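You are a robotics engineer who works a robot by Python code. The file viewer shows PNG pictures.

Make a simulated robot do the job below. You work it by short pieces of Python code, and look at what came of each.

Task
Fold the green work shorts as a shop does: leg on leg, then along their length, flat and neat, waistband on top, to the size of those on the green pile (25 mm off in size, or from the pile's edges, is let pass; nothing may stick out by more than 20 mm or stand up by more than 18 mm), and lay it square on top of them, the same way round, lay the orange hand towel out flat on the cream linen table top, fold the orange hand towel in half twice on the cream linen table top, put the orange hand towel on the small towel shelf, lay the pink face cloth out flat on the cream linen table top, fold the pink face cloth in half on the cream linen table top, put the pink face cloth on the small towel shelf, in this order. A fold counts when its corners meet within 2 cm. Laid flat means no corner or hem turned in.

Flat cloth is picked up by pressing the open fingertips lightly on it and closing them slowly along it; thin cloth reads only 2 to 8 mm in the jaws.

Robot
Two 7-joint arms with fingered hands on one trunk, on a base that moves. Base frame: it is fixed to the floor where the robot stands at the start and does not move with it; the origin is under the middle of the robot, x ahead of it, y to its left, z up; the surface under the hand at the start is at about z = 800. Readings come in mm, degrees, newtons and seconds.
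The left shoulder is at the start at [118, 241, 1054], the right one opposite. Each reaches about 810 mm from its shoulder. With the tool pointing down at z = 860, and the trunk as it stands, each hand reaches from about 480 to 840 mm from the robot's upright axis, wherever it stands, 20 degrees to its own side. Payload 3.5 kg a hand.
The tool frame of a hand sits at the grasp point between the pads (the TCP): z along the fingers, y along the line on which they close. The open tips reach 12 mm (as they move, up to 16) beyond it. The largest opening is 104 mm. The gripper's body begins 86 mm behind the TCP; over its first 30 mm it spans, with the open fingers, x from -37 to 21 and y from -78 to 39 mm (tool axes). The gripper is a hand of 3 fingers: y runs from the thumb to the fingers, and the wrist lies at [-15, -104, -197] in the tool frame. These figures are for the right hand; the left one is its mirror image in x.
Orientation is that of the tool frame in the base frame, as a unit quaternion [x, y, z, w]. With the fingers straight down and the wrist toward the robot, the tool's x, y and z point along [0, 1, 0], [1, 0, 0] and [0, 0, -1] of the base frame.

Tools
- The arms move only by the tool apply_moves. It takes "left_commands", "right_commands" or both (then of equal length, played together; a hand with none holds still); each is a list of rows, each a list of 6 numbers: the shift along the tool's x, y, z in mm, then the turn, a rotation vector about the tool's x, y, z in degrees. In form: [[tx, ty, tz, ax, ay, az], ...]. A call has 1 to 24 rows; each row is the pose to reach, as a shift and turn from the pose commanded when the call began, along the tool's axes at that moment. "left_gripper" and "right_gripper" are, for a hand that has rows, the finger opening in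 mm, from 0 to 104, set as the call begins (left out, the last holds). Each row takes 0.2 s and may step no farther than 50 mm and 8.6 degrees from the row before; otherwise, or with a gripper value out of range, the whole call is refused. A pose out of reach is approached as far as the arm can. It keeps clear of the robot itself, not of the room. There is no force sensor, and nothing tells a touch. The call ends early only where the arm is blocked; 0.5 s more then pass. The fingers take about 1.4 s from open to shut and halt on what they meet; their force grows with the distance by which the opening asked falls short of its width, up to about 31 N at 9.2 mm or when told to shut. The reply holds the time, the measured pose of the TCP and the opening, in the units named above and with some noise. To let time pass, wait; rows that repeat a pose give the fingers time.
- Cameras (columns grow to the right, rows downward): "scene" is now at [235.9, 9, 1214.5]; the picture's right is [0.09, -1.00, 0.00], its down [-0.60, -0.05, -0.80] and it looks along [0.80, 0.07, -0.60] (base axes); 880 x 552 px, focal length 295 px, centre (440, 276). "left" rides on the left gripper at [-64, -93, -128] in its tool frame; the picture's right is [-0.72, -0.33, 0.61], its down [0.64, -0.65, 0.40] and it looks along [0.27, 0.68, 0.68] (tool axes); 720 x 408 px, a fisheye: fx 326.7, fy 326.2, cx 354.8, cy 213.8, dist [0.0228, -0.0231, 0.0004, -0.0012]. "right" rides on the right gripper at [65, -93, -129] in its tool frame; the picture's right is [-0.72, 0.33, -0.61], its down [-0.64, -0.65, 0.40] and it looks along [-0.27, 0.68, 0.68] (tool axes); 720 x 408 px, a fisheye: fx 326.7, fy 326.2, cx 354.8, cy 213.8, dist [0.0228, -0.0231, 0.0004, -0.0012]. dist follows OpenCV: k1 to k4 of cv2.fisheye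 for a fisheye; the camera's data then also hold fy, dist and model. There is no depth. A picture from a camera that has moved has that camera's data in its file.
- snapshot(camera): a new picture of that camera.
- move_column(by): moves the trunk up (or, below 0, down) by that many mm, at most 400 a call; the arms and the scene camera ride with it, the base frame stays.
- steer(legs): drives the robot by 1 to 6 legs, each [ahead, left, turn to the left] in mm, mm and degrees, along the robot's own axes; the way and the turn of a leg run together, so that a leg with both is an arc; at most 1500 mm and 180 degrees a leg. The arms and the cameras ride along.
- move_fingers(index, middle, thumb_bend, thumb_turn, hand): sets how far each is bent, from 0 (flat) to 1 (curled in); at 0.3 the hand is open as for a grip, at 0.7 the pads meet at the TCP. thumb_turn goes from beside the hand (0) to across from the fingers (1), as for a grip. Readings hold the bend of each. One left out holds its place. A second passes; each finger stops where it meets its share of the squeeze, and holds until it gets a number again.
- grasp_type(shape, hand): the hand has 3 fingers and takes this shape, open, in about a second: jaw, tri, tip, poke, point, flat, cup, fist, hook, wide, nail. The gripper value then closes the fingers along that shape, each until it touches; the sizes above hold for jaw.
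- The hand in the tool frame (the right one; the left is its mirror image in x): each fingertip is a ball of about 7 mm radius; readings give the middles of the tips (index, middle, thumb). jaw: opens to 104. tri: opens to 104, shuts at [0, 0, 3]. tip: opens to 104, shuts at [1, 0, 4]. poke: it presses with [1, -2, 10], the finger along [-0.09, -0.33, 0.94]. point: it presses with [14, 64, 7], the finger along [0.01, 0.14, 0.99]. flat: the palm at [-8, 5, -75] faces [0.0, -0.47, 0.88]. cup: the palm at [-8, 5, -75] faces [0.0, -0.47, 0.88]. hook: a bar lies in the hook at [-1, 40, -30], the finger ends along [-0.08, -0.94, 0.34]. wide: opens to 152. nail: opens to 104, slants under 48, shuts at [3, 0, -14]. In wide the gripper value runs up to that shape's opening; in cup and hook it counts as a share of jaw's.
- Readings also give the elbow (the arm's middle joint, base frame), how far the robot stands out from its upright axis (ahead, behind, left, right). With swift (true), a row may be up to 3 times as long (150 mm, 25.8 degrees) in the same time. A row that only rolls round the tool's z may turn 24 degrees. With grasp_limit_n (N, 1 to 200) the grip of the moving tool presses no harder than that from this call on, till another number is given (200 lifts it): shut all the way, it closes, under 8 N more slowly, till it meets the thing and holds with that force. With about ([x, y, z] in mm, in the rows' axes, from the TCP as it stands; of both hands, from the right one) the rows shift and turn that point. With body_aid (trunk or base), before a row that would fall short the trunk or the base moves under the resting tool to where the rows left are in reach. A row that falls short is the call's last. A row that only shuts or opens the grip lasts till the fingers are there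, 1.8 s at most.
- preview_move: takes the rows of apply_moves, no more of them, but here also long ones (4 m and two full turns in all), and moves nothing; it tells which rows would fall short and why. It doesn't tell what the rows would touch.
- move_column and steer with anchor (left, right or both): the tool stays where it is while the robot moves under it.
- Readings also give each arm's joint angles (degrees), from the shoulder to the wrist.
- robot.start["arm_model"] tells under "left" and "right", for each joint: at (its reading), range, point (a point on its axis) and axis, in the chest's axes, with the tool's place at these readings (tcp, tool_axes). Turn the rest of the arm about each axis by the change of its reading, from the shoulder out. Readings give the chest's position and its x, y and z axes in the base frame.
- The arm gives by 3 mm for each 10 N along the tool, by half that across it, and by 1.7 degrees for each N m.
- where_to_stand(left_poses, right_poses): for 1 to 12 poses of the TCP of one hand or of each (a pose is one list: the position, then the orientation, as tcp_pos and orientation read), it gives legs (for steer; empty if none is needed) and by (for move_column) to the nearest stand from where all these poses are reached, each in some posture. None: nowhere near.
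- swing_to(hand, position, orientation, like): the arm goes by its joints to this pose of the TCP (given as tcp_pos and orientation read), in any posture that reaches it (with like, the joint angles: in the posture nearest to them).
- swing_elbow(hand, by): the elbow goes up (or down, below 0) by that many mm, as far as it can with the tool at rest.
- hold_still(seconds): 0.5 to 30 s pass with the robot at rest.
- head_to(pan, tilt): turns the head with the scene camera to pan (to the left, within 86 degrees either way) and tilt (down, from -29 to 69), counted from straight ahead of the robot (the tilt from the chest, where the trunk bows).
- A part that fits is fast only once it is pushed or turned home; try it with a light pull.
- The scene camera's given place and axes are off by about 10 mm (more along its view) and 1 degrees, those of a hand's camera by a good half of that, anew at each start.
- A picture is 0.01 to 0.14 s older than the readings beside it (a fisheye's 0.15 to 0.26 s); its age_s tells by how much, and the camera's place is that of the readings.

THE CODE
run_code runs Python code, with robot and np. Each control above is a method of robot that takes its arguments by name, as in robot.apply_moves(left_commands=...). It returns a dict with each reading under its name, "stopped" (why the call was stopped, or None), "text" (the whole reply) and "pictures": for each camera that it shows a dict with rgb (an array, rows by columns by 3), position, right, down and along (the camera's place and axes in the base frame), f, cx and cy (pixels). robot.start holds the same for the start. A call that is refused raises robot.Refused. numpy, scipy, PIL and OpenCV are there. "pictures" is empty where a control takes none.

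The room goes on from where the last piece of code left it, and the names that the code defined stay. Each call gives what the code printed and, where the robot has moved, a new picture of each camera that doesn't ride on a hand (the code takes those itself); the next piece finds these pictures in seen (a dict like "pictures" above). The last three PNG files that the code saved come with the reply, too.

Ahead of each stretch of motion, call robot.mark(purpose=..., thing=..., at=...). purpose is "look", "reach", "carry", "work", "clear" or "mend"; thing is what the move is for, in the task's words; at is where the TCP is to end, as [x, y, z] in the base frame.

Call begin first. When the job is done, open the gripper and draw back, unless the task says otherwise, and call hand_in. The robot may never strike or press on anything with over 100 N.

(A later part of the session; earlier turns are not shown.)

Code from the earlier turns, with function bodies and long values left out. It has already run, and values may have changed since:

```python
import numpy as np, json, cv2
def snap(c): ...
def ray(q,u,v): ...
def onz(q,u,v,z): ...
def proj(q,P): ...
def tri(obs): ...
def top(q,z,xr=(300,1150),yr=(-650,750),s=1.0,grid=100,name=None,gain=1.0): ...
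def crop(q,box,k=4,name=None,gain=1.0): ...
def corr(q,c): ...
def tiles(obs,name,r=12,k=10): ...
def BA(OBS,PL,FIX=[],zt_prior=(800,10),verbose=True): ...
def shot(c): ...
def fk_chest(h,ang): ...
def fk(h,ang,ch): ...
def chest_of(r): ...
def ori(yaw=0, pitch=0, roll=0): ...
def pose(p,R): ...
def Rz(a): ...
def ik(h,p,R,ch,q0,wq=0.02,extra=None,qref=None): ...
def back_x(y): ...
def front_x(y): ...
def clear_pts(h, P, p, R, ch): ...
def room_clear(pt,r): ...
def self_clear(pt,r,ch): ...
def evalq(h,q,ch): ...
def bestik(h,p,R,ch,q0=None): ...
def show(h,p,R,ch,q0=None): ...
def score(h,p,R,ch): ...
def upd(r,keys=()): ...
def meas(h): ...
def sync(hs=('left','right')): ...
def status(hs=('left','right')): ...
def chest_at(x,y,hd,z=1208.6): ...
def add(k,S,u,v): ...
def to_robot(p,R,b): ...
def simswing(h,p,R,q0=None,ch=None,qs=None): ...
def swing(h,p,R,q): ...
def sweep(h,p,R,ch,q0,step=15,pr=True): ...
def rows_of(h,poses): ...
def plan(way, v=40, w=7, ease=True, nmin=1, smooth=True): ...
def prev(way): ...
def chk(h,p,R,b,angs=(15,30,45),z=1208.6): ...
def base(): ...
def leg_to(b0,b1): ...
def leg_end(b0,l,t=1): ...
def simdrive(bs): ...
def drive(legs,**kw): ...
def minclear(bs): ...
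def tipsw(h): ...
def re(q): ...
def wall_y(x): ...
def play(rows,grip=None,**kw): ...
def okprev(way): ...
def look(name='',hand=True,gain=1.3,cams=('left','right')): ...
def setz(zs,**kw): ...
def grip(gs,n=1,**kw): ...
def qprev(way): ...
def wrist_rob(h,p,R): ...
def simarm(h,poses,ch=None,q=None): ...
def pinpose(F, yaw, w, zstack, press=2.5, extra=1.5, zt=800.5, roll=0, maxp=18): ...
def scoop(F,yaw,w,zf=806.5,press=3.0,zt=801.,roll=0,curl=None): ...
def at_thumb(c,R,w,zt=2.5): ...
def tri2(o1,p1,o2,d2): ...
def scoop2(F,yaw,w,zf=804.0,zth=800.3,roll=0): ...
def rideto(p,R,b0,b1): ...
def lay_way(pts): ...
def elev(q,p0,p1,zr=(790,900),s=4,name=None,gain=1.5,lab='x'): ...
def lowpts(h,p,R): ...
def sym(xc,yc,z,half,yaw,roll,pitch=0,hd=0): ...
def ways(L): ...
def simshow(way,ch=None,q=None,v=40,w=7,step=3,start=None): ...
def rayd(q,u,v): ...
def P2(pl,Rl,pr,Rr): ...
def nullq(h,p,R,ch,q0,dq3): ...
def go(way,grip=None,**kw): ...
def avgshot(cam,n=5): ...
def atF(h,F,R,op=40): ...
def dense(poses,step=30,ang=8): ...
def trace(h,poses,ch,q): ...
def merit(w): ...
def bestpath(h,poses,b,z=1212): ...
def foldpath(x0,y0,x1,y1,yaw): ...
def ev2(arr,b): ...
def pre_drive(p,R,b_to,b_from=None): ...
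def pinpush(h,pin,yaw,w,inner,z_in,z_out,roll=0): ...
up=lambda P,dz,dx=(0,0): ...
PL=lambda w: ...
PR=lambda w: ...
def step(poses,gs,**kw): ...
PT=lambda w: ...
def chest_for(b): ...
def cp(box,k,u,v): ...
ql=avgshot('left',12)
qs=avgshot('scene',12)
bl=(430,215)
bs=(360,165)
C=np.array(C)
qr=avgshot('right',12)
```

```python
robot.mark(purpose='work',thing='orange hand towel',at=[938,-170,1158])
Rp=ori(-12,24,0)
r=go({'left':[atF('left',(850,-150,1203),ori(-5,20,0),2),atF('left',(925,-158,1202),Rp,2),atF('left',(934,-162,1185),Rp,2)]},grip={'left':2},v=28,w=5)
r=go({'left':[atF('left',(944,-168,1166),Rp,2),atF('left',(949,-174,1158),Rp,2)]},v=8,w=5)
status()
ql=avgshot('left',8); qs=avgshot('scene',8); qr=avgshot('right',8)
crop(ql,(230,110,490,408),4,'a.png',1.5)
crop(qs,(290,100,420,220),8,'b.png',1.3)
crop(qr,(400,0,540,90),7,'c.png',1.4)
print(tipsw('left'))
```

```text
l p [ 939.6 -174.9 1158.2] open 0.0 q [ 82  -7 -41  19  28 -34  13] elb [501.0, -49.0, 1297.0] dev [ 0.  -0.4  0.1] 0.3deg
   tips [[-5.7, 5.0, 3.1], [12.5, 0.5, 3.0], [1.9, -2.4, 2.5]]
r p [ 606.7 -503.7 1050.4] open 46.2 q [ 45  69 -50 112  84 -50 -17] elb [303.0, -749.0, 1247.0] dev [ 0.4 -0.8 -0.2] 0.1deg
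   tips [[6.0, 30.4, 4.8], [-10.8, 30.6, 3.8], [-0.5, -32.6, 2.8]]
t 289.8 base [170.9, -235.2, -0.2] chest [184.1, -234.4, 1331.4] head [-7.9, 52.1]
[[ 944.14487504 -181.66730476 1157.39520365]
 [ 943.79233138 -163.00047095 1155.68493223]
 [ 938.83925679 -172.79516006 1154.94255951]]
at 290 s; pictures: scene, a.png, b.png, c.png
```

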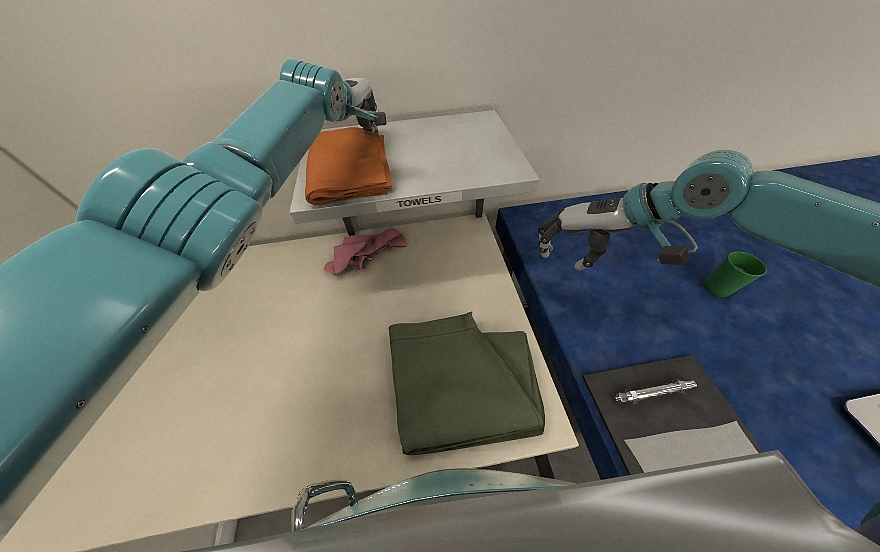

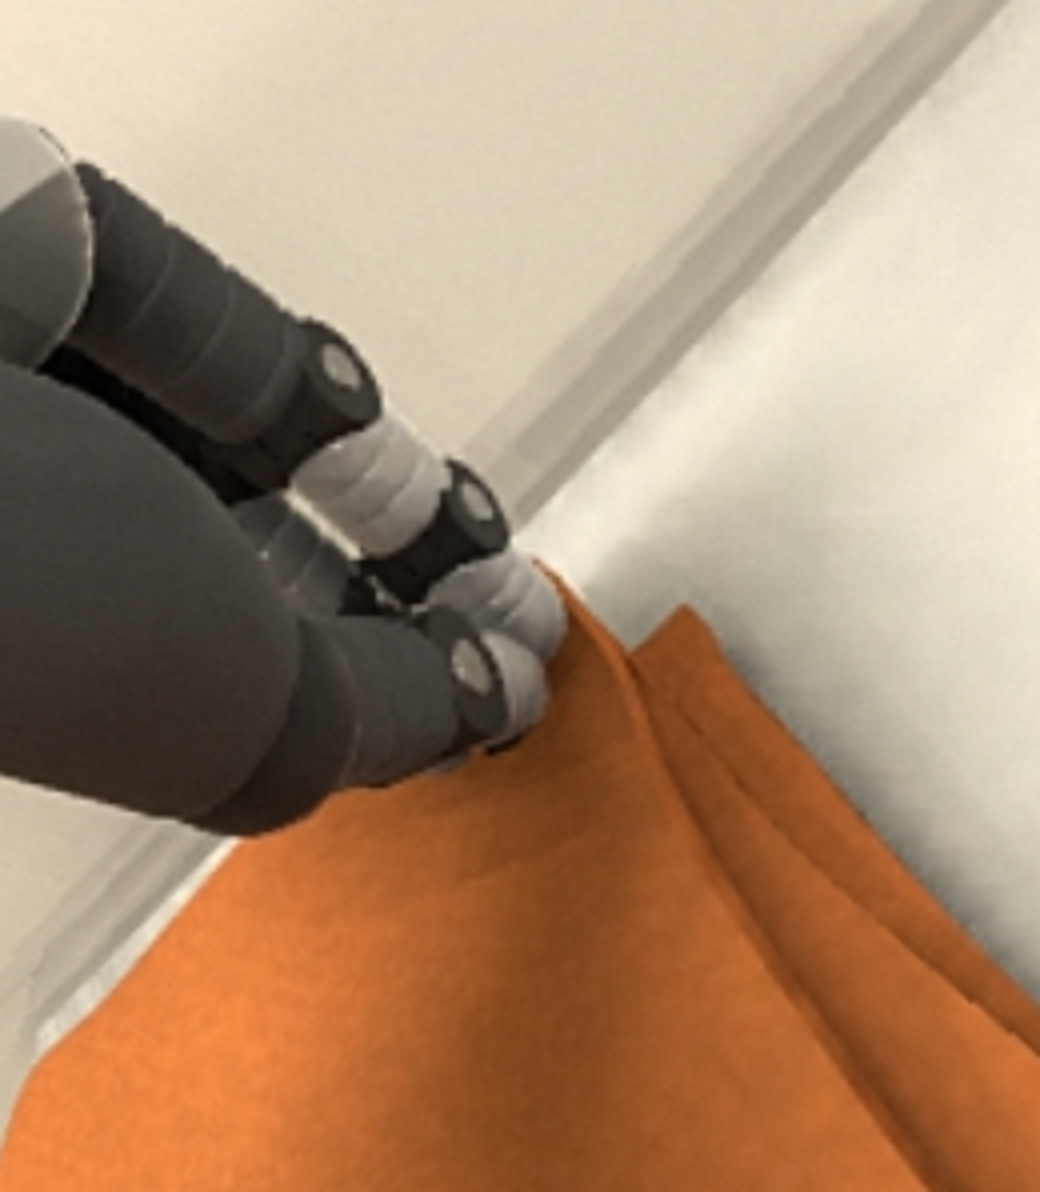

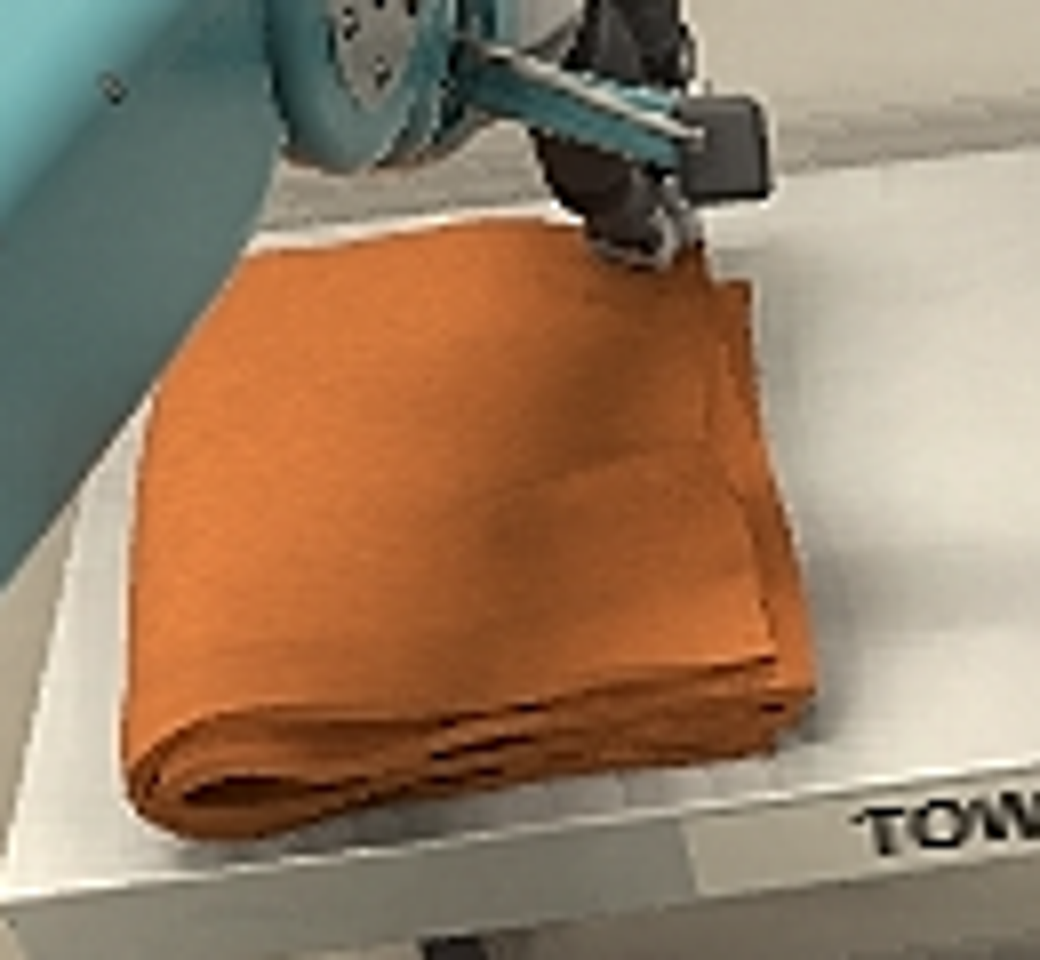

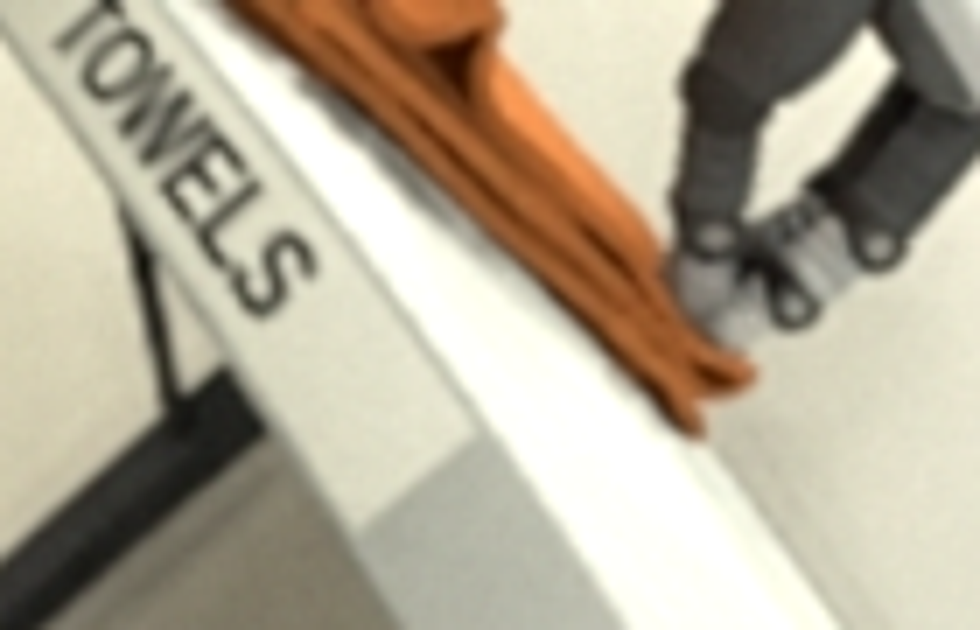

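```python
robot.mark(purpose='reach',thing='orange hand towel',at=[795,-184,1185])
Rq=ori(-5,15,0)
r=go({'left':[atF('left',(942,-175,1180),Rp,2),atF('left',(900,-178,1195),ori(-10,21,0),2),atF('left',(805,-183,1186),Rq,2)]},v=28,w=5)
status()
ql=avgshot('left',8); qs=avgshot('scene',8); qr=avgshot('right',8)
crop(ql,(260,110,530,408),4,'a.png',1.5)
crop(qs,(290,100,420,220),8,'b.png',1.3)
crop(qr,(400,0,540,90),7,'c.png',1.4)
print(tipsw('left'))
```

```text
l p [ 796.1 -184.9 1186.9] open 0.0 q [ 68  10 -48  84  19 -83  42] elb [487.0, 34.0, 1222.0] dev [ 0.3 -0.2 -0.6] 0.3deg
   tips [[-5.7, 5.0, 3.1], [10.1, 1.0, 2.6], [0.4, -2.5, 1.8]]
r p [ 606.8 -503.5 1050.3] open 46.2 q [ 45  69 -50 112  84 -50 -17] elb [303.0, -749.0, 1247.0] dev [ 0.5 -0.6 -0.3] 0.2deg
   tips [[6.0, 30.4, 4.8], [-10.8, 30.6, 3.8], [-0.5, -32.6, 2.8]]
t 291.8 base [170.9, -235.2, -0.2] chest [184.4, -234.1, 1331.2] head [-7.9, 52.1]
[[ 801.23376954 -191.05146188 1185.19590872]
 [ 798.60022916 -174.96716702 1184.69598478]
 [ 794.20151937 -184.3264615  1184.50901174]]
at 292 s; pictures: scene, a.png, b.png, c.png
```

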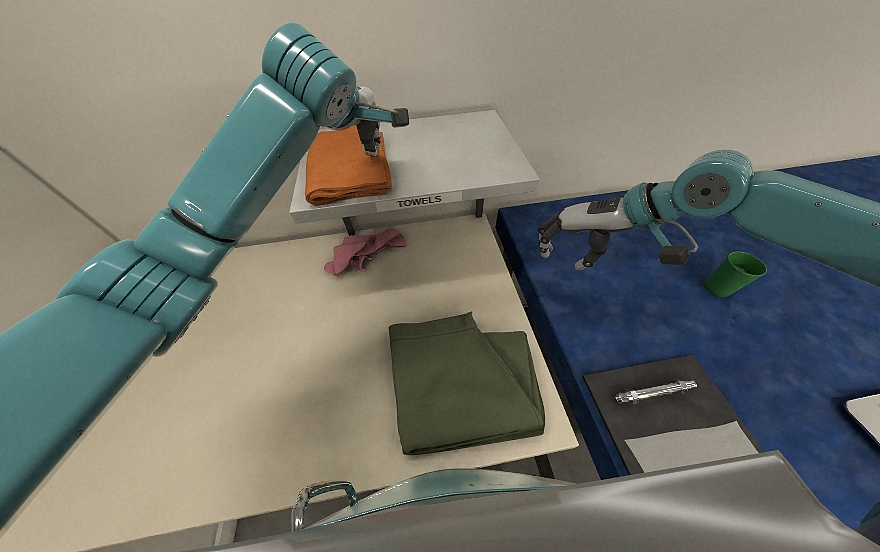

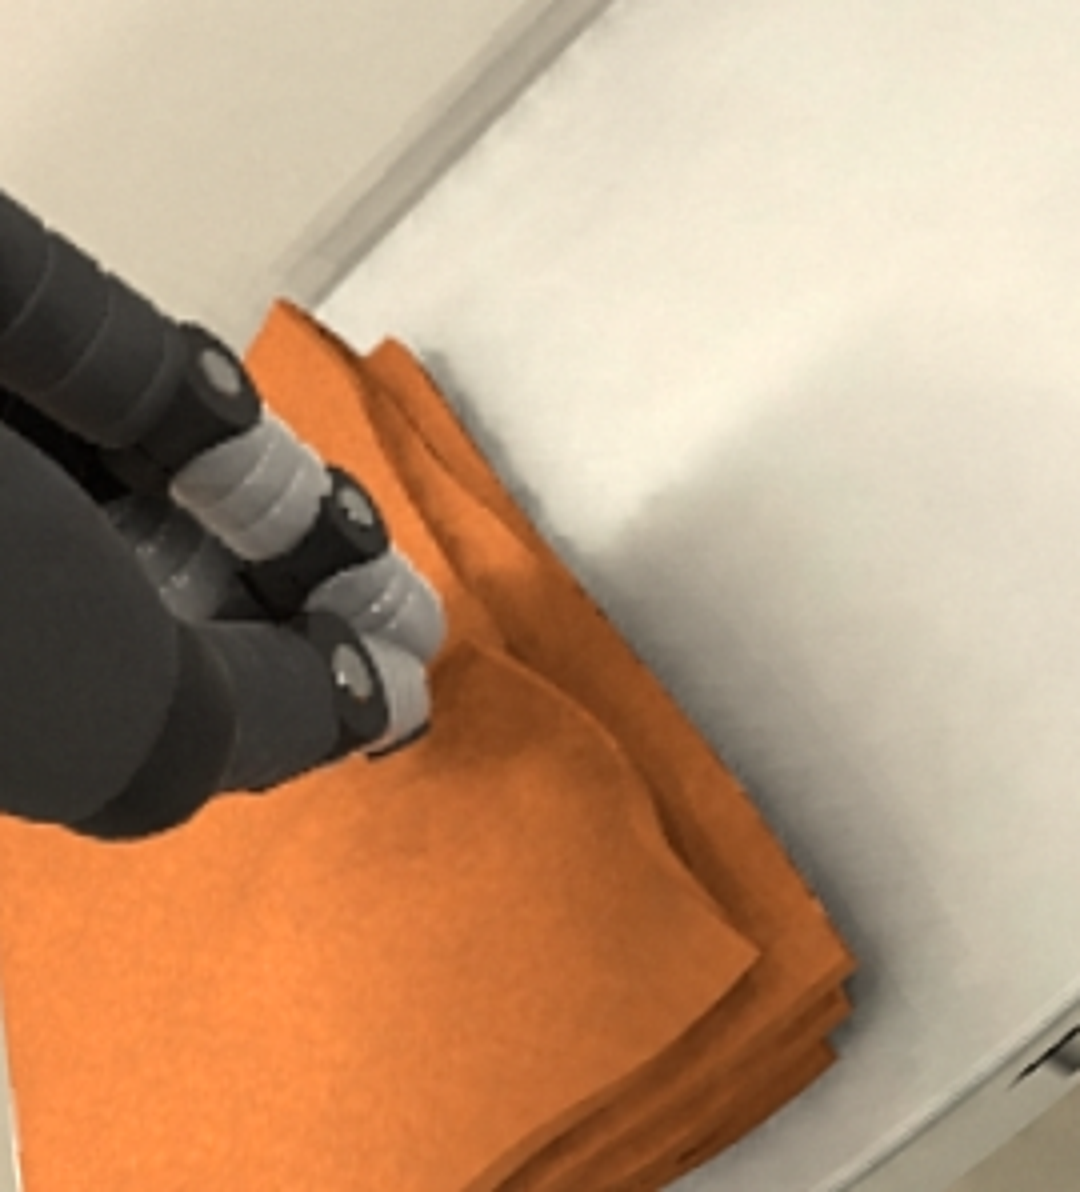

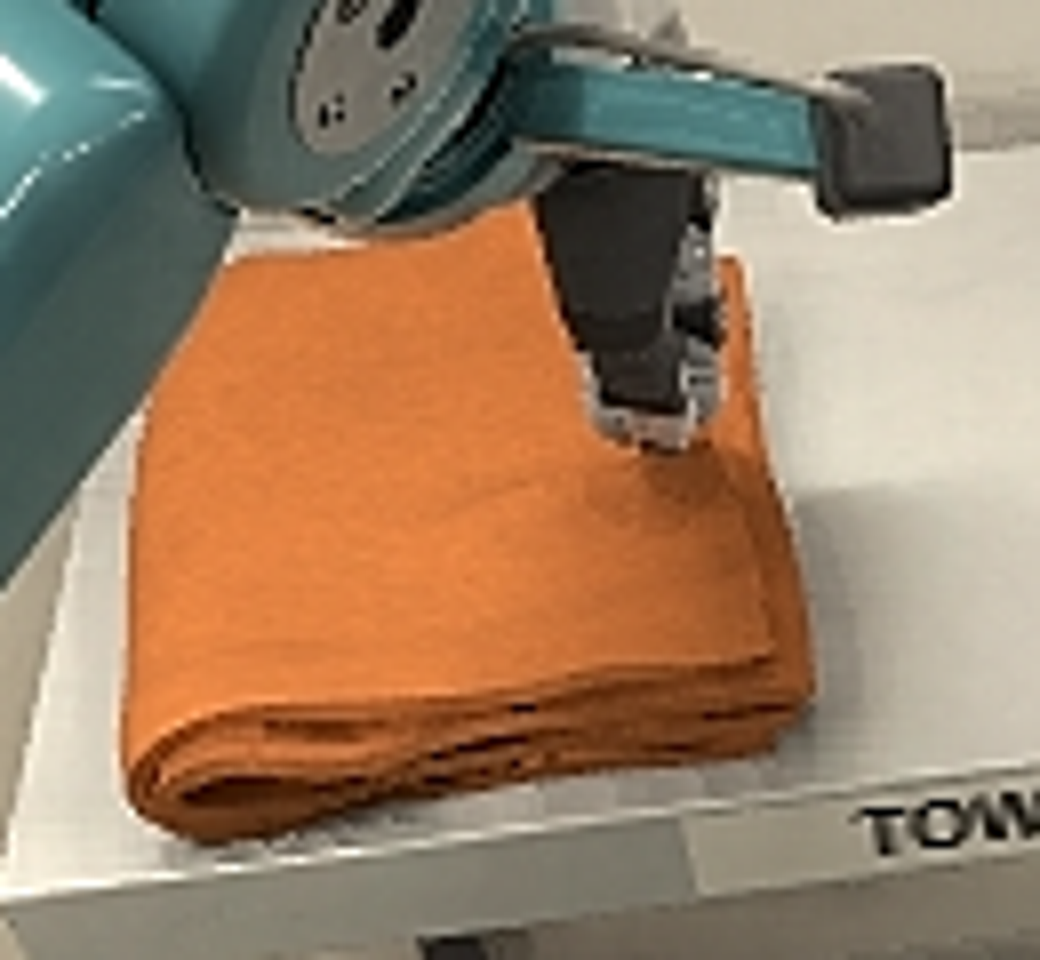

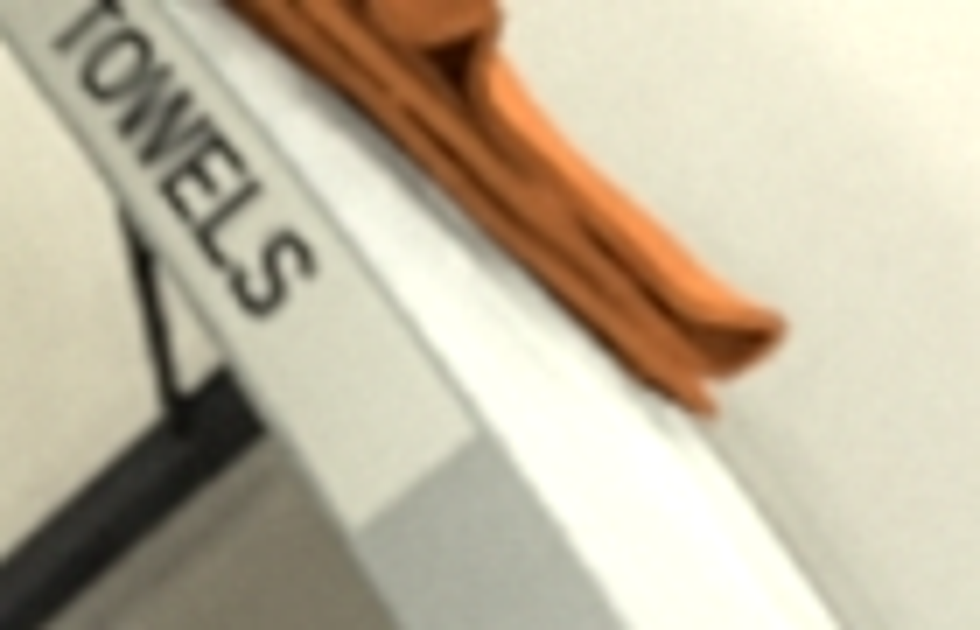

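```python
print('top',tri([(qr,*cp((400,0),7,784,325)),(ql,*cp((260,110),4,280,300))]))
print('bot',tri([(qr,*cp((400,0),7,716,410)),(ql,*cp((260,110),4,392,337))]))
print('L1c',tri([(qs,*cp((290,100),8,776,657)),(ql,*cp((260,110),4,760,955))]))
for z in (1150,1160,1168): print(z,[np.round(onz(ql,*cp((260,110),4,*a),z)) for a in [(470,640),(600,725),(660,830),(760,955)]])
print('hump',tri([(qr,*cp((400,0),7,497,25)),(ql,*cp((260,110),4,470,640))]))
```

```text
top (array([ 952.29669942, -183.43912677, 1168.32548784]), [np.float64(0.30381731263532724), np.float64(0.30381731263526374)])
bot (array([ 947.53996486, -194.86349629, 1142.22927118]), [np.float64(0.003508024501992539), np.float64(0.0035080245016954887)])
L1c (array([ 748.70118848, -202.27419391, 1149.76100894]), [np.float64(0.7030189418066886), np.float64(0.7030189418066036)])
1150 [array([ 831., -184., 1150.]), array([ 796., -197., 1150.]), array([ 774., -198., 1150.]), array([ 749., -202., 1150.])]
1160 [array([ 819., -189., 1160.]), array([ 786., -201., 1160.]), array([ 766., -201., 1160.]), array([ 743., -205., 1160.])]
1168 [array([ 809., -192., 1168.]), array([ 778., -204., 1168.]), array([ 759., -204., 1168.]), array([ 738., -207., 1168.])]
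hump (array([ 813.65823053, -190.79359103, 1164.37405367]), [np.float64(0.43020329195702367), np.float64(0.43020329195689694)])
at 292 s; pictures: none, as the robot has not moved
```

```python
robot.mark(purpose='work',thing='orange hand towel',at=[764,-187,1155])
r=go({'left':[(np.array([780,-186,1170.]),Rq),(np.array([775,-186,1156.]),Rq),(np.array([764,-187,1155.]),Rq)]},v=8,w=5)
print(tipsw('left'))
robot.mark(purpose='clear',thing='orange hand towel',at=[740,-180,1195])
r=go({'left':[(np.array([763,-187,1178.]),Rq),(np.array([745,-175,1195.]),ori(-5,22,0))]},v=20,w=5)
status()
ql=avgshot('left',8); qs=avgshot('scene',8); qr=avgshot('right',8)
crop(ql,(260,110,530,408),4,'a.png',1.5)
crop(qs,(290,100,420,220),8,'b.png',1.3)
crop(qr,(400,0,540,90),7,'c.png',1.4)
```

```text
[[ 770.07224164 -194.1348282  1152.30248632]
 [ 767.70323475 -176.2631941  1152.25247742]
 [ 764.99663875 -185.96891996 1152.9476203 ]]
l p [ 745.3 -175.2 1194.8] open 0.0 q [ 62  16 -49 104  13 -89  49] elb [468.0, 69.0, 1194.0] dev [ 0.3 -0.2 -0.2] 0.2deg
   tips [[-5.3, 5.0, 4.3], [10.2, 1.9, 2.6], [0.7, -0.9, 2.3]]
r p [ 606.8 -503.5 1050.3] open 46.2 q [ 45  69 -50 112  84 -50 -17] elb [303.0, -749.0, 1247.0] dev [ 0.5 -0.6 -0.3] 0.1deg
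   tips [[6.0, 30.4, 4.8], [-10.8, 30.6, 3.8], [-0.5, -32.6, 2.8]]
t 295.1 base [170.9, -235.2, -0.2] chest [184.4, -234.1, 1331.4] head [-7.9, 52.1]
at 295 s; pictures: scene, a.png, b.png, c.png
```

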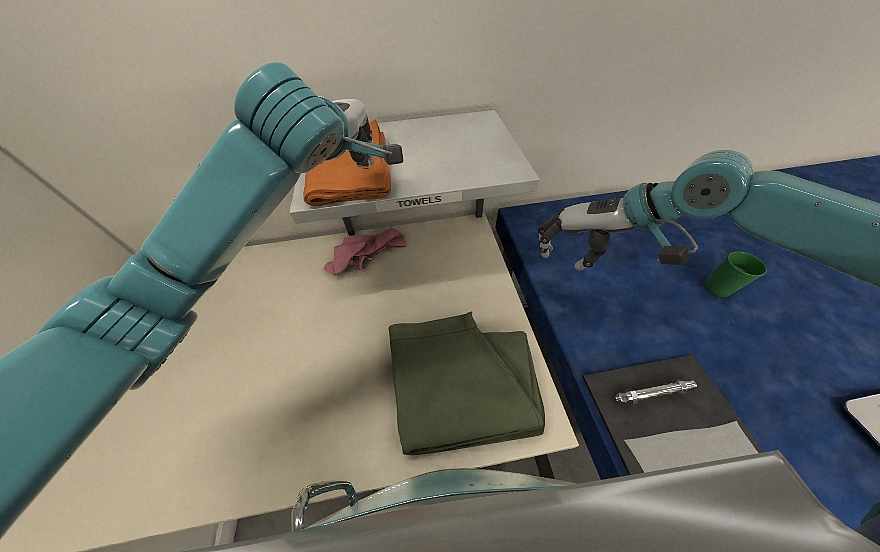

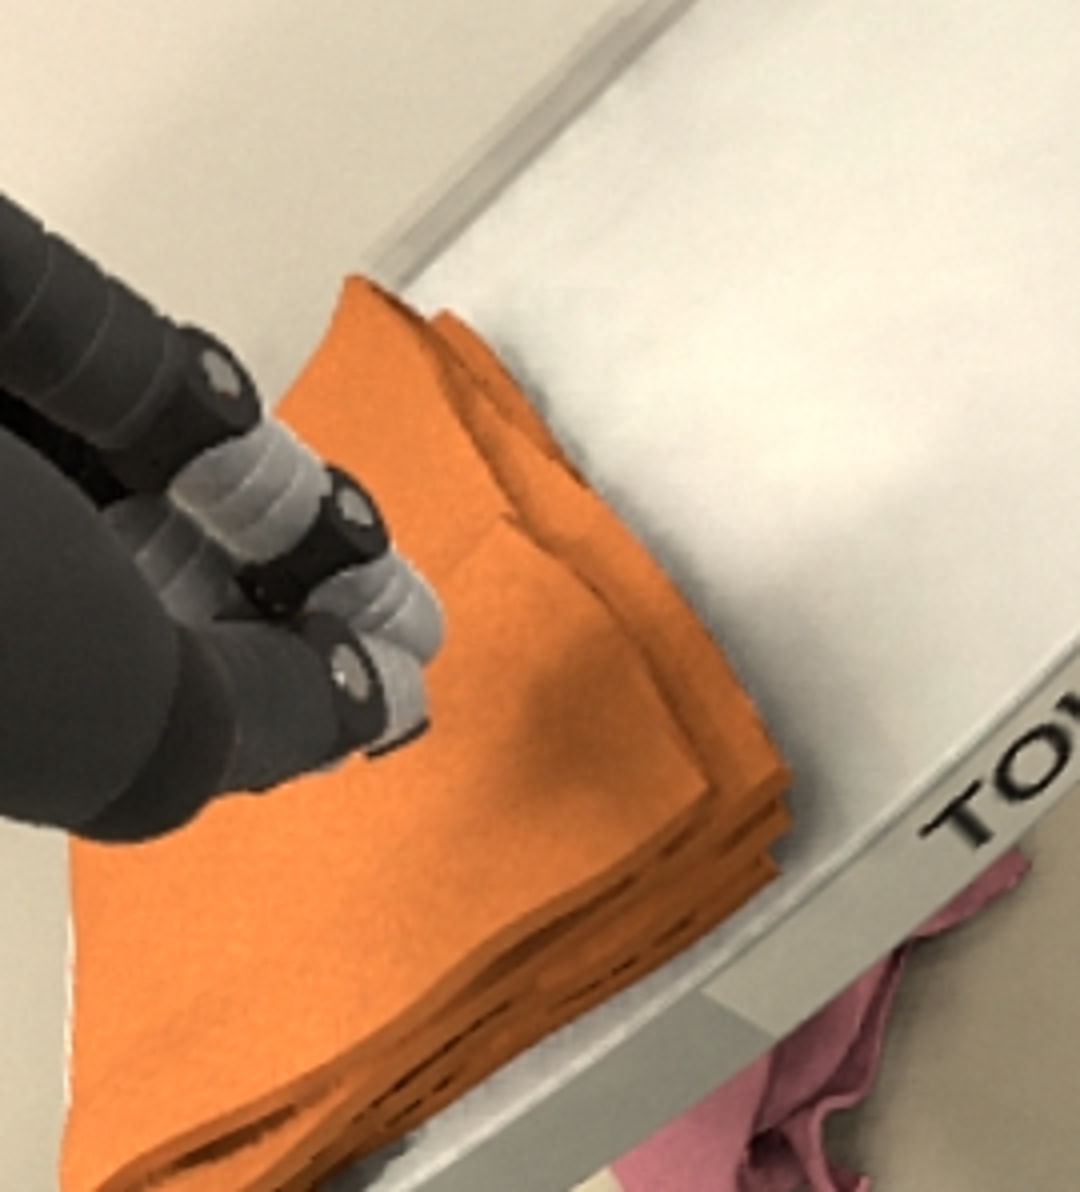

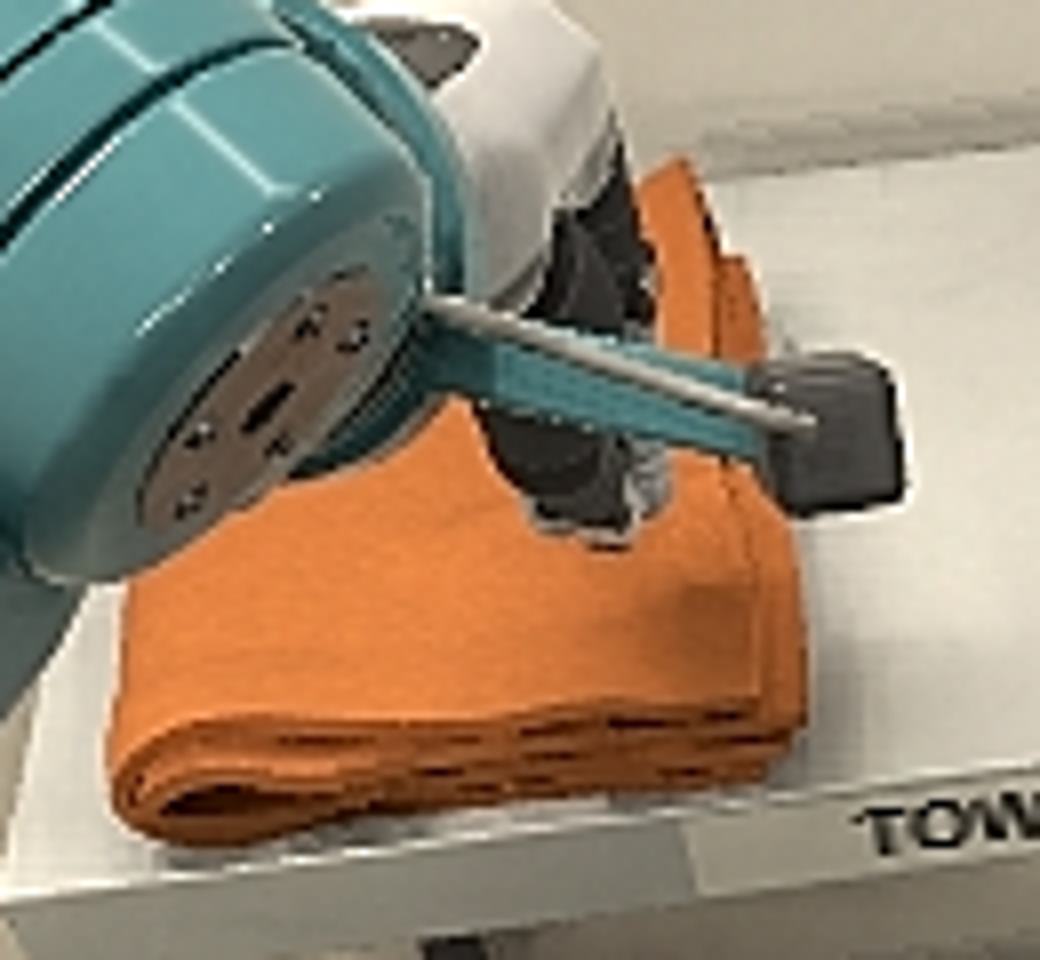

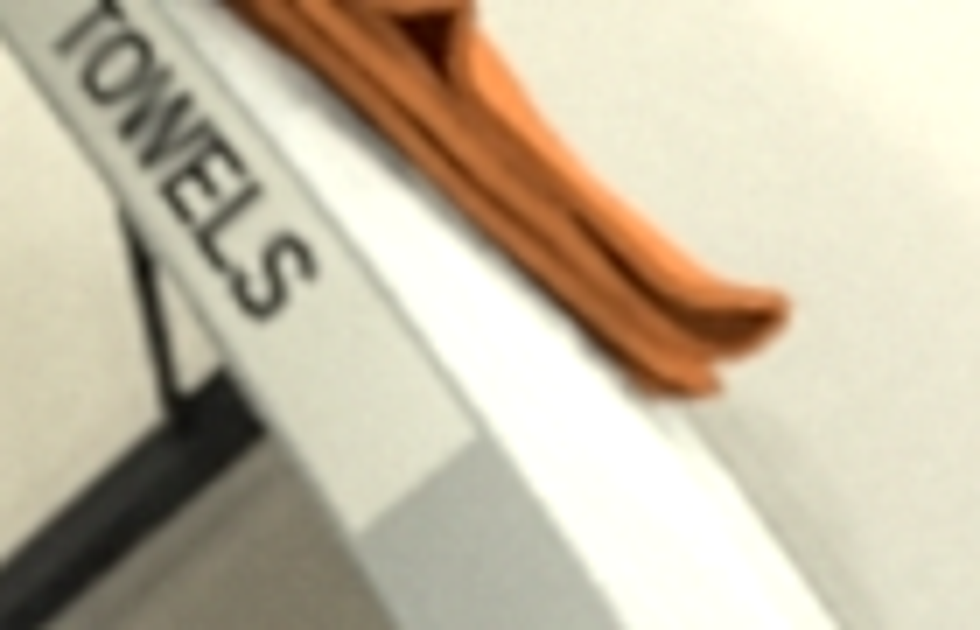

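```python
bl=(260,110); bs=(290,100)
C=[]
for nm,a,b in [('L1',(710,797),(757,702)),('L2',(788,778),(804,722)),('L3',(786,822),(788,748)),('L4',(773,866),(764,772))]:
    p,e=tri([(ql,*cp(bl,4,*a)),(qs,*cp(bs,8,*b))]); C.append(p); print(nm,np.round(p,1),np.round(e,1))
C=np.array(C); print(np.round(np.linalg.norm(C[:,None]-C[None],axis=2),1))
qs=avgshot('scene',16); qr=avgshot('right',16)
crop(qs,(315,215,420,285),11,'b.png',1.7)
crop(qr,(290,65,400,180),9,'c.png',1.7)
top(qs,810,(780,1050),(-260,90),3,50,'a.png',1.6);
```

```text
L1 [ 727.2 -198.  1154.4] [1.2 1.2]
L2 [ 727.5 -206.9 1147.6] [1.2 1.2]
L3 [ 726.4 -202.4 1142.2] [1.3 1.3]
L4 [ 726.8 -196.2 1136.4] [1.2 1.2]
[[ 0.  11.2 13.  18.1]
 [11.2  0.   7.1 15.5]
 [13.   7.1  0.   8.5]
 [18.1 15.5  8.5  0. ]]
at 295 s; pictures: b.png, c.png, a.png
```

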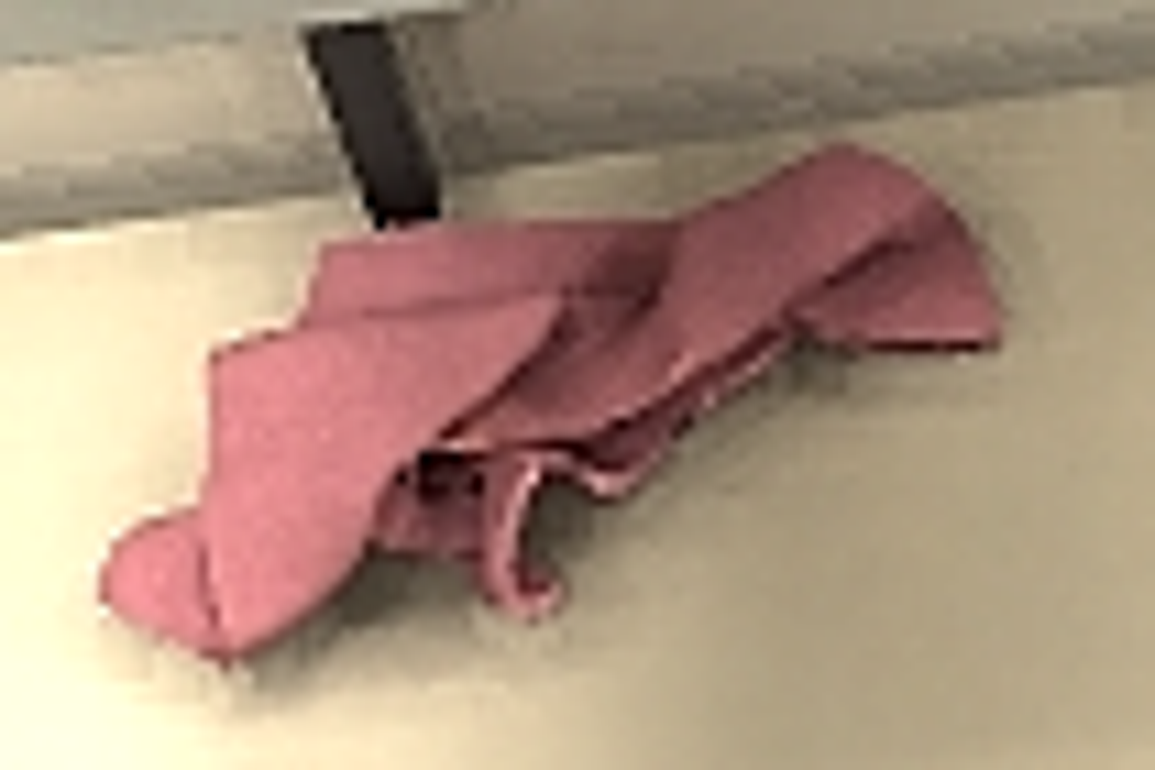

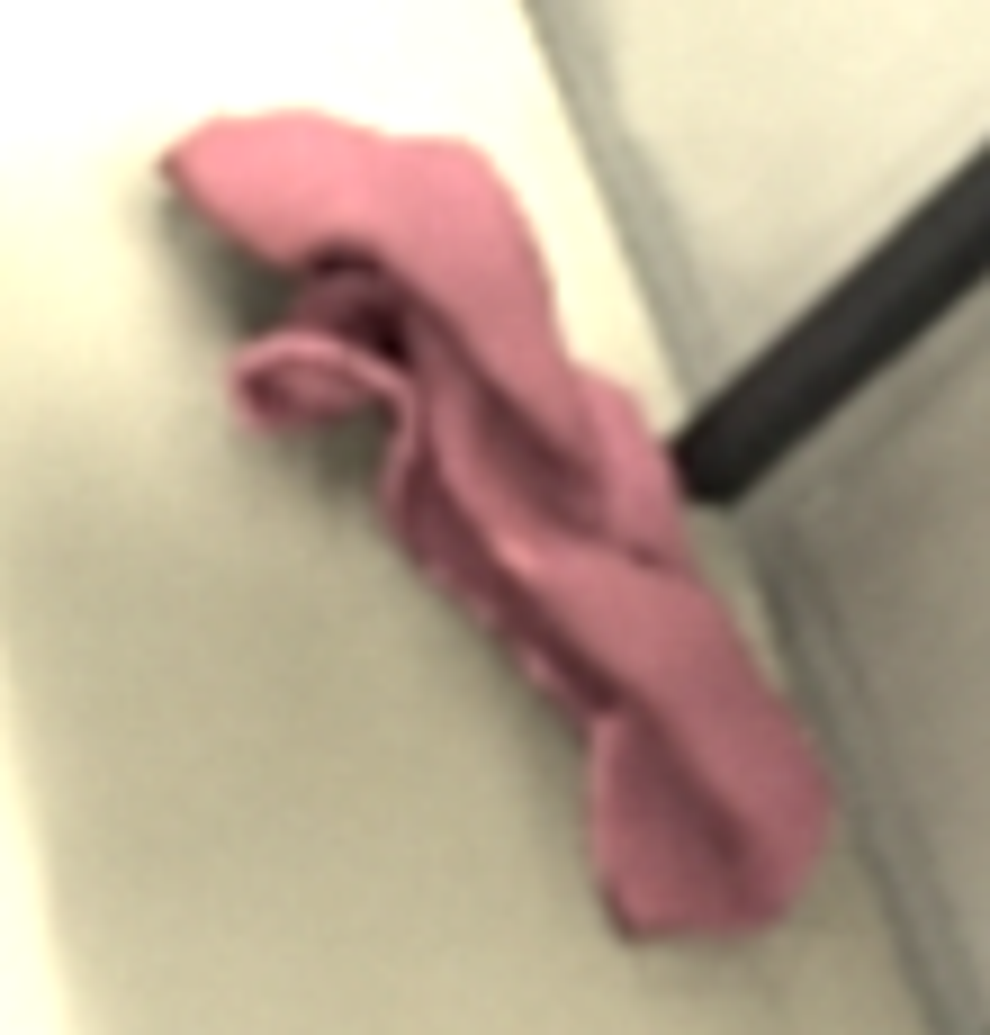

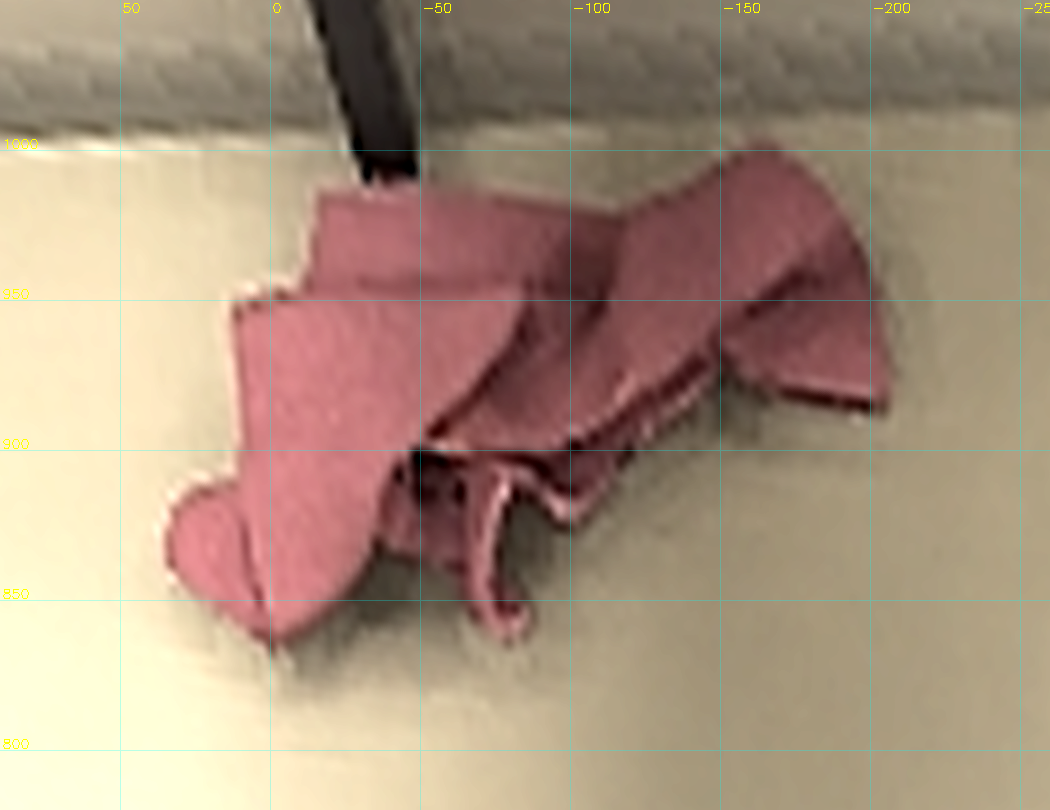

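```python
way={'left':[(np.array([690,-150,1200.]),ori(-8,24,0)),(np.array([610,-135,1185.]),ori(-15,25,0))]}
rows,res=simshow(way)
print(res['left'][0] if isinstance(res['left'],tuple) else res['left'])
b1=(198,-15,0)
ch=chest_at(*b1,z=1110)
for yaw in (-10,0,15,40,70):
    p=np.array([928,-188,812.]); R=ori(yaw,0,0)
    print('yaw',yaw); chk('right',p,R,b1,angs=(0,15,30,45),z=1110)
```

```text
{'wall': np.float64(385.11657063227904), 'back': np.float64(297.0904172617701), 'table': np.float64(307.6891295513858), 'shelf': np.float64(109.9975300710964), 'self': np.float64(141.88642399757256), 'lim': np.float64(3.365560807192338)}
yaw -10
   0 [ 65  -6  -5  57 -11 -74  17] [ 553 -221  944] {'table': 62, 'shelf': 43, 'lim': 16}
   15 [ 66   1 -18  57   0 -75  25] [ 557 -250  948] {'table': 62, 'shelf': 43, 'lim': 23}
   30 [ 69   7 -31  57  11 -74  33] [ 563 -277  959] {'table': 62, 'shelf': 43, 'lim': 29}
   45 [ 74  12 -46  57  22 -72  40] [ 569 -299  977] {'table': 62, 'shelf': 43, 'lim': 35}
yaw 0
   0 [ 65  -5  -3  58  -4 -73   6] [ 553 -230  943] {'table': 62, 'shelf': 43, 'lim': 18}
   15 [ 66   2 -17  58   7 -73  13] [ 557 -259  947] {'table': 62, 'shelf': 43, 'lim': 25}
   30 [ 69   9 -30  58  18 -71  21] [ 561 -287  958] {'table': 62, 'shelf': 43, 'lim': 31}
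   45 [ 73  14 -44  58  28 -68  28] [ 567 -310  976] {'table': 62, 'shelf': 43, 'lim': 37}
yaw 15
   0 [ 66  -2  -2  55   8 -72 -12] [ 558 -243  949] {'back': 69, 'table': 62, 'shelf': 43, 'lim': 20}
   15 [ 67   4 -15  55  18 -70  -5] [ 560 -271  953] {'back': 69, 'table': 62, 'shelf': 43, 'lim': 27}
   30 [ 70  10 -29  55  29 -68   2] [ 563 -296  963] {'back': 69, 'table': 62, 'shelf': 43, 'lim': 33}
   45 [ 74  16 -43  55  40 -64   9] [ 567 -319  980] {'back': 69, 'table': 62, 'shelf': 43, 'lim': 38}
yaw 40
   0 [ 75   1   1  38  24 -72 -43] [ 579 -261  990] {'back': 63, 'table': 62, 'shelf': 43, 'lim': 23}
   15 [ 76   6 -13  38  37 -69 -38] [ 579 -278  992] {'back': 63, 'table': 62, 'shelf': 43, 'lim': 28}
   30 [ 77  10 -28  38  50 -66 -35] [ 579 -294  998] {'back': 63, 'table': 62, 'shelf': 43, 'lim': 32}
   45 [ 80  14 -43  38  62 -62 -31] [ 581 -308 1009] {'back': 63, 'table': 62, 'shelf': 43, 'lim': 35}
yaw 70
   0 [ 88   3   0  11  37 -72 -79] [ 597 -272 1056] {'table': 63, 'shelf': 20, 'lim': 9}
   15 [ 88   3   1  11  36 -72 -79] [ 597 -272 1056] {'table': 63, 'shelf': 20, 'lim': 9}
   30 [ 88   3   3  11  34 -72 -79] [ 597 -272 1056] {'table': 63, 'shelf': 20, 'lim': 9}
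   45 [ 88   3   4  11  33 -72 -80] [ 597 -272 1056] {'table': 63, 'shelf': 20, 'lim': 9}
at 295 s; pictures: none, as the robot has not moved
```

```python
print([ (j['range']) for j in robot.start['arm_model']['left']['joints']] if 'joints' in robot.start['arm_model']['left'] else robot.start['arm_model']['left'])
for pe,Re in [((610,-135,1185),ori(-15,25,0)),((620,-120,1170),ori(-20,38,0)),((620,-110,1170),ori(-25,35,0))]:
    way={'left':[(np.array([690,-155,1198.]),ori(-10,27,0)),(np.array(pe,float),Re)]}
    rows,res=simshow(way)
    print({k:int(v) for k,v in res['left'][0].items()},np.round(res['left'][1]),np.round(res['left'][2]))
```

```text
{'at': [162.91, 20.86, -80.2, 40.82, 89.79, -115.14, 21.56], 'range': [[-66.0, 170.0], [-23.0, 147.0], [-147.0, 147.0], [2.0, 144.0], [-164.0, 164.0], [-115.0, 115.0], [-172.0, 172.0]], 'point': [[20.0, 173.5, 0.0], [20.0, 240.5, 0.0], [44.8, 272.7, 80.8], [101.1, 321.4, 280.5], [122.6, 318.5, 371.5], [154.5, 255.6, 547.2], [198.4, 255.6, 514.0]], 'axis': [[0.0, -1.0, 0.0], [-0.9559, 0.0, 0.2938], [-0.2746, -0.356, -0.8932], [0.9597, -0.1591, -0.2316], [-0.1688, 0.3325, -0.9279], [-0.2212, -0.9302, -0.2931], [-0.7978, -0.0003, 0.6029]], 'slides': [False, False, False, False, False, False, False], 'tcp': [309.1, 240.5, 386.2], 'tool_axes': [[-0.0005, 1.0, -0.0002], [0.9617, 0.0005, 0.2743], [0.2743, 0.0, -0.9617]]}
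{'wall': 384, 'back': 298, 'table': 308, 'shelf': 109, 'self': 141, 'lim': 3} [ 49.  33. -46. 141.  18. -94.  51.] [ 408.  154. 1161.]
{'wall': 330, 'back': 299, 'table': 298, 'shelf': 109, 'self': 144, 'lim': 1} [ 36.  45. -46. 142.   4. -68.  53.] [ 346.  205. 1150.]
{'wall': 312, 'back': 300, 'table': 309, 'shelf': 110, 'self': 144, 'lim': 3} [ 36.  50. -41. 141.  16. -62.  48.] [ 338.  223. 1166.]
at 295 s; pictures: none, as the robot has not moved
```

```python
way={'left':[(np.array([675,-70,1200.]),ori(-12,25,0))]}
rows,res=simshow(way); print({k:int(v) for k,v in res['left'][0].items()},np.round(res['left'][1]),np.round(res['left'][2]))
robot.mark(purpose='clear',thing='orange hand towel',at=[675,-70,1200])
r=go(way,grip={'left':44})
legs=simdrive([b1])
robot.mark(purpose='reach',thing='pink face cloth',at=[634,-283,1050])
r=drive(legs); status()
```

```text
{'wall': 347, 'back': 292, 'table': 329, 'shelf': 107, 'self': 145, 'lim': 14} [ 49.  41. -37. 130.  27. -83.  44.] [ 395.  190. 1183.]
[[ 27. 220.   0.]] {'lwall': 127, 'lshelf': 61, 'rshelf': 55}
l p [ 701.2  154.6 1200.1] open 42.5 q [ 50  41 -38 129  27 -83  45] elb [421.0, 415.0, 1184.0] dev [0. 0. 0.] 0.0deg
   tips [[-6.2, 29.0, 4.0], [10.9, 28.4, 4.1], [-0.4, -30.5, 2.7]]
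r p [ 634.  -278.6 1050.2] open 46.2 q [ 45  69 -50 112  84 -50 -17] elb [331.0, -525.0, 1247.0] dev [0. 0. 0.] 0.0deg
   tips [[6.0, 30.4, 4.8], [-10.8, 30.6, 3.8], [-0.5, -32.6, 2.8]]
t 298.6 base [193.6, -11.4, -0.1] chest [210.5, -11.0, 1331.7] head [-7.9, 52.1]
at 299 s; pictures: scene
```

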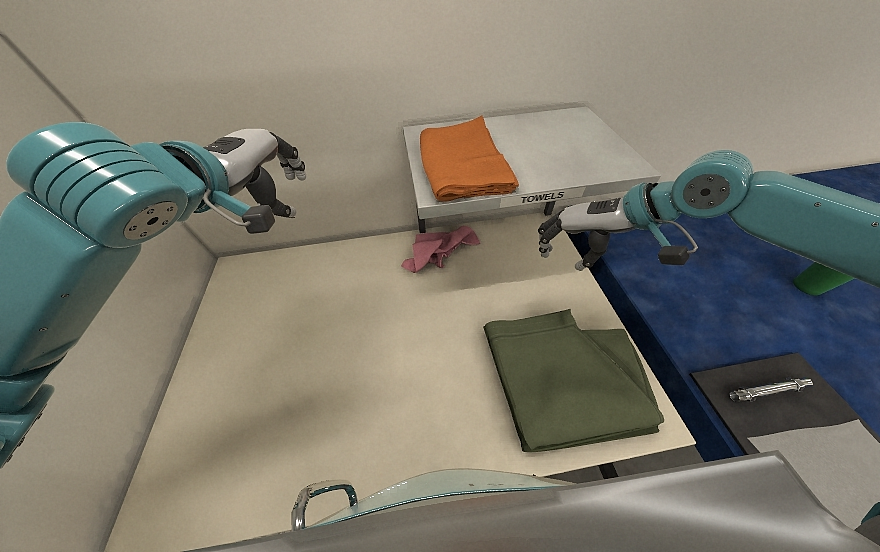

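```python
qs_hi=avgshot('scene',10); qr_hi=avgshot('right',8); ql_hi=avgshot('left',8)
r=upd(robot.move_column(by=-220,anchor='right')); sync(); print(r['stopped']); status()
qs=avgshot('scene',12); qr=avgshot('right',10); ql=avgshot('left',10)
def boxof(q,pts,pad=12):
    u,v=proj(q,np.array(pts,float)); return (int(u.min()-pad),int(v.min()-pad),int(u.max()+pad),int(v.max()+pad))
PK=[(830,45,800),(830,-215,800),(1005,-215,850),(1005,45,850)]
for q,n in ((qs,'b.png'),(qr,'c.png'),(ql,'a.png')):
    bx=boxof(q,PK,6); k=int(1100/max(bx[2]-bx[0],bx[3]-bx[1])); print(n,bx,k); crop(q,bx,k,n,1.6)
```

```text
None
l p [701.3 155.4 980.7] open 42.8 q [ 48  34 -25 143  23 -96  38] elb [461.0, 388.0, 914.0] dev [0. 0. 0.] 0.0deg
   tips [[-6.2, 29.0, 4.0], [10.9, 28.4, 4.1], [-0.4, -30.5, 2.7]]
r p [ 634.  -277.9 1050.7] open 46.2 q [ 77  72 -32 122 103 -82  -1] elb [396.0, -534.0, 1085.0] dev [0. 0. 0.] 0.0deg
   tips [[6.0, 30.4, 4.8], [-10.8, 30.6, 3.8], [-0.5, -32.6, 2.8]]
t 302.5 base [193.6, -11.1, -0.1] chest [270.3, -10.2, 1112.2] head [-7.9, 52.1]
b.png (375, 154, 515, 247) 7
c.png (300, 140, 437, 292) 7
a.png (422, 69, 628, 250) 5
at 303 s; pictures: scene, b.png, c.png, a.png
```

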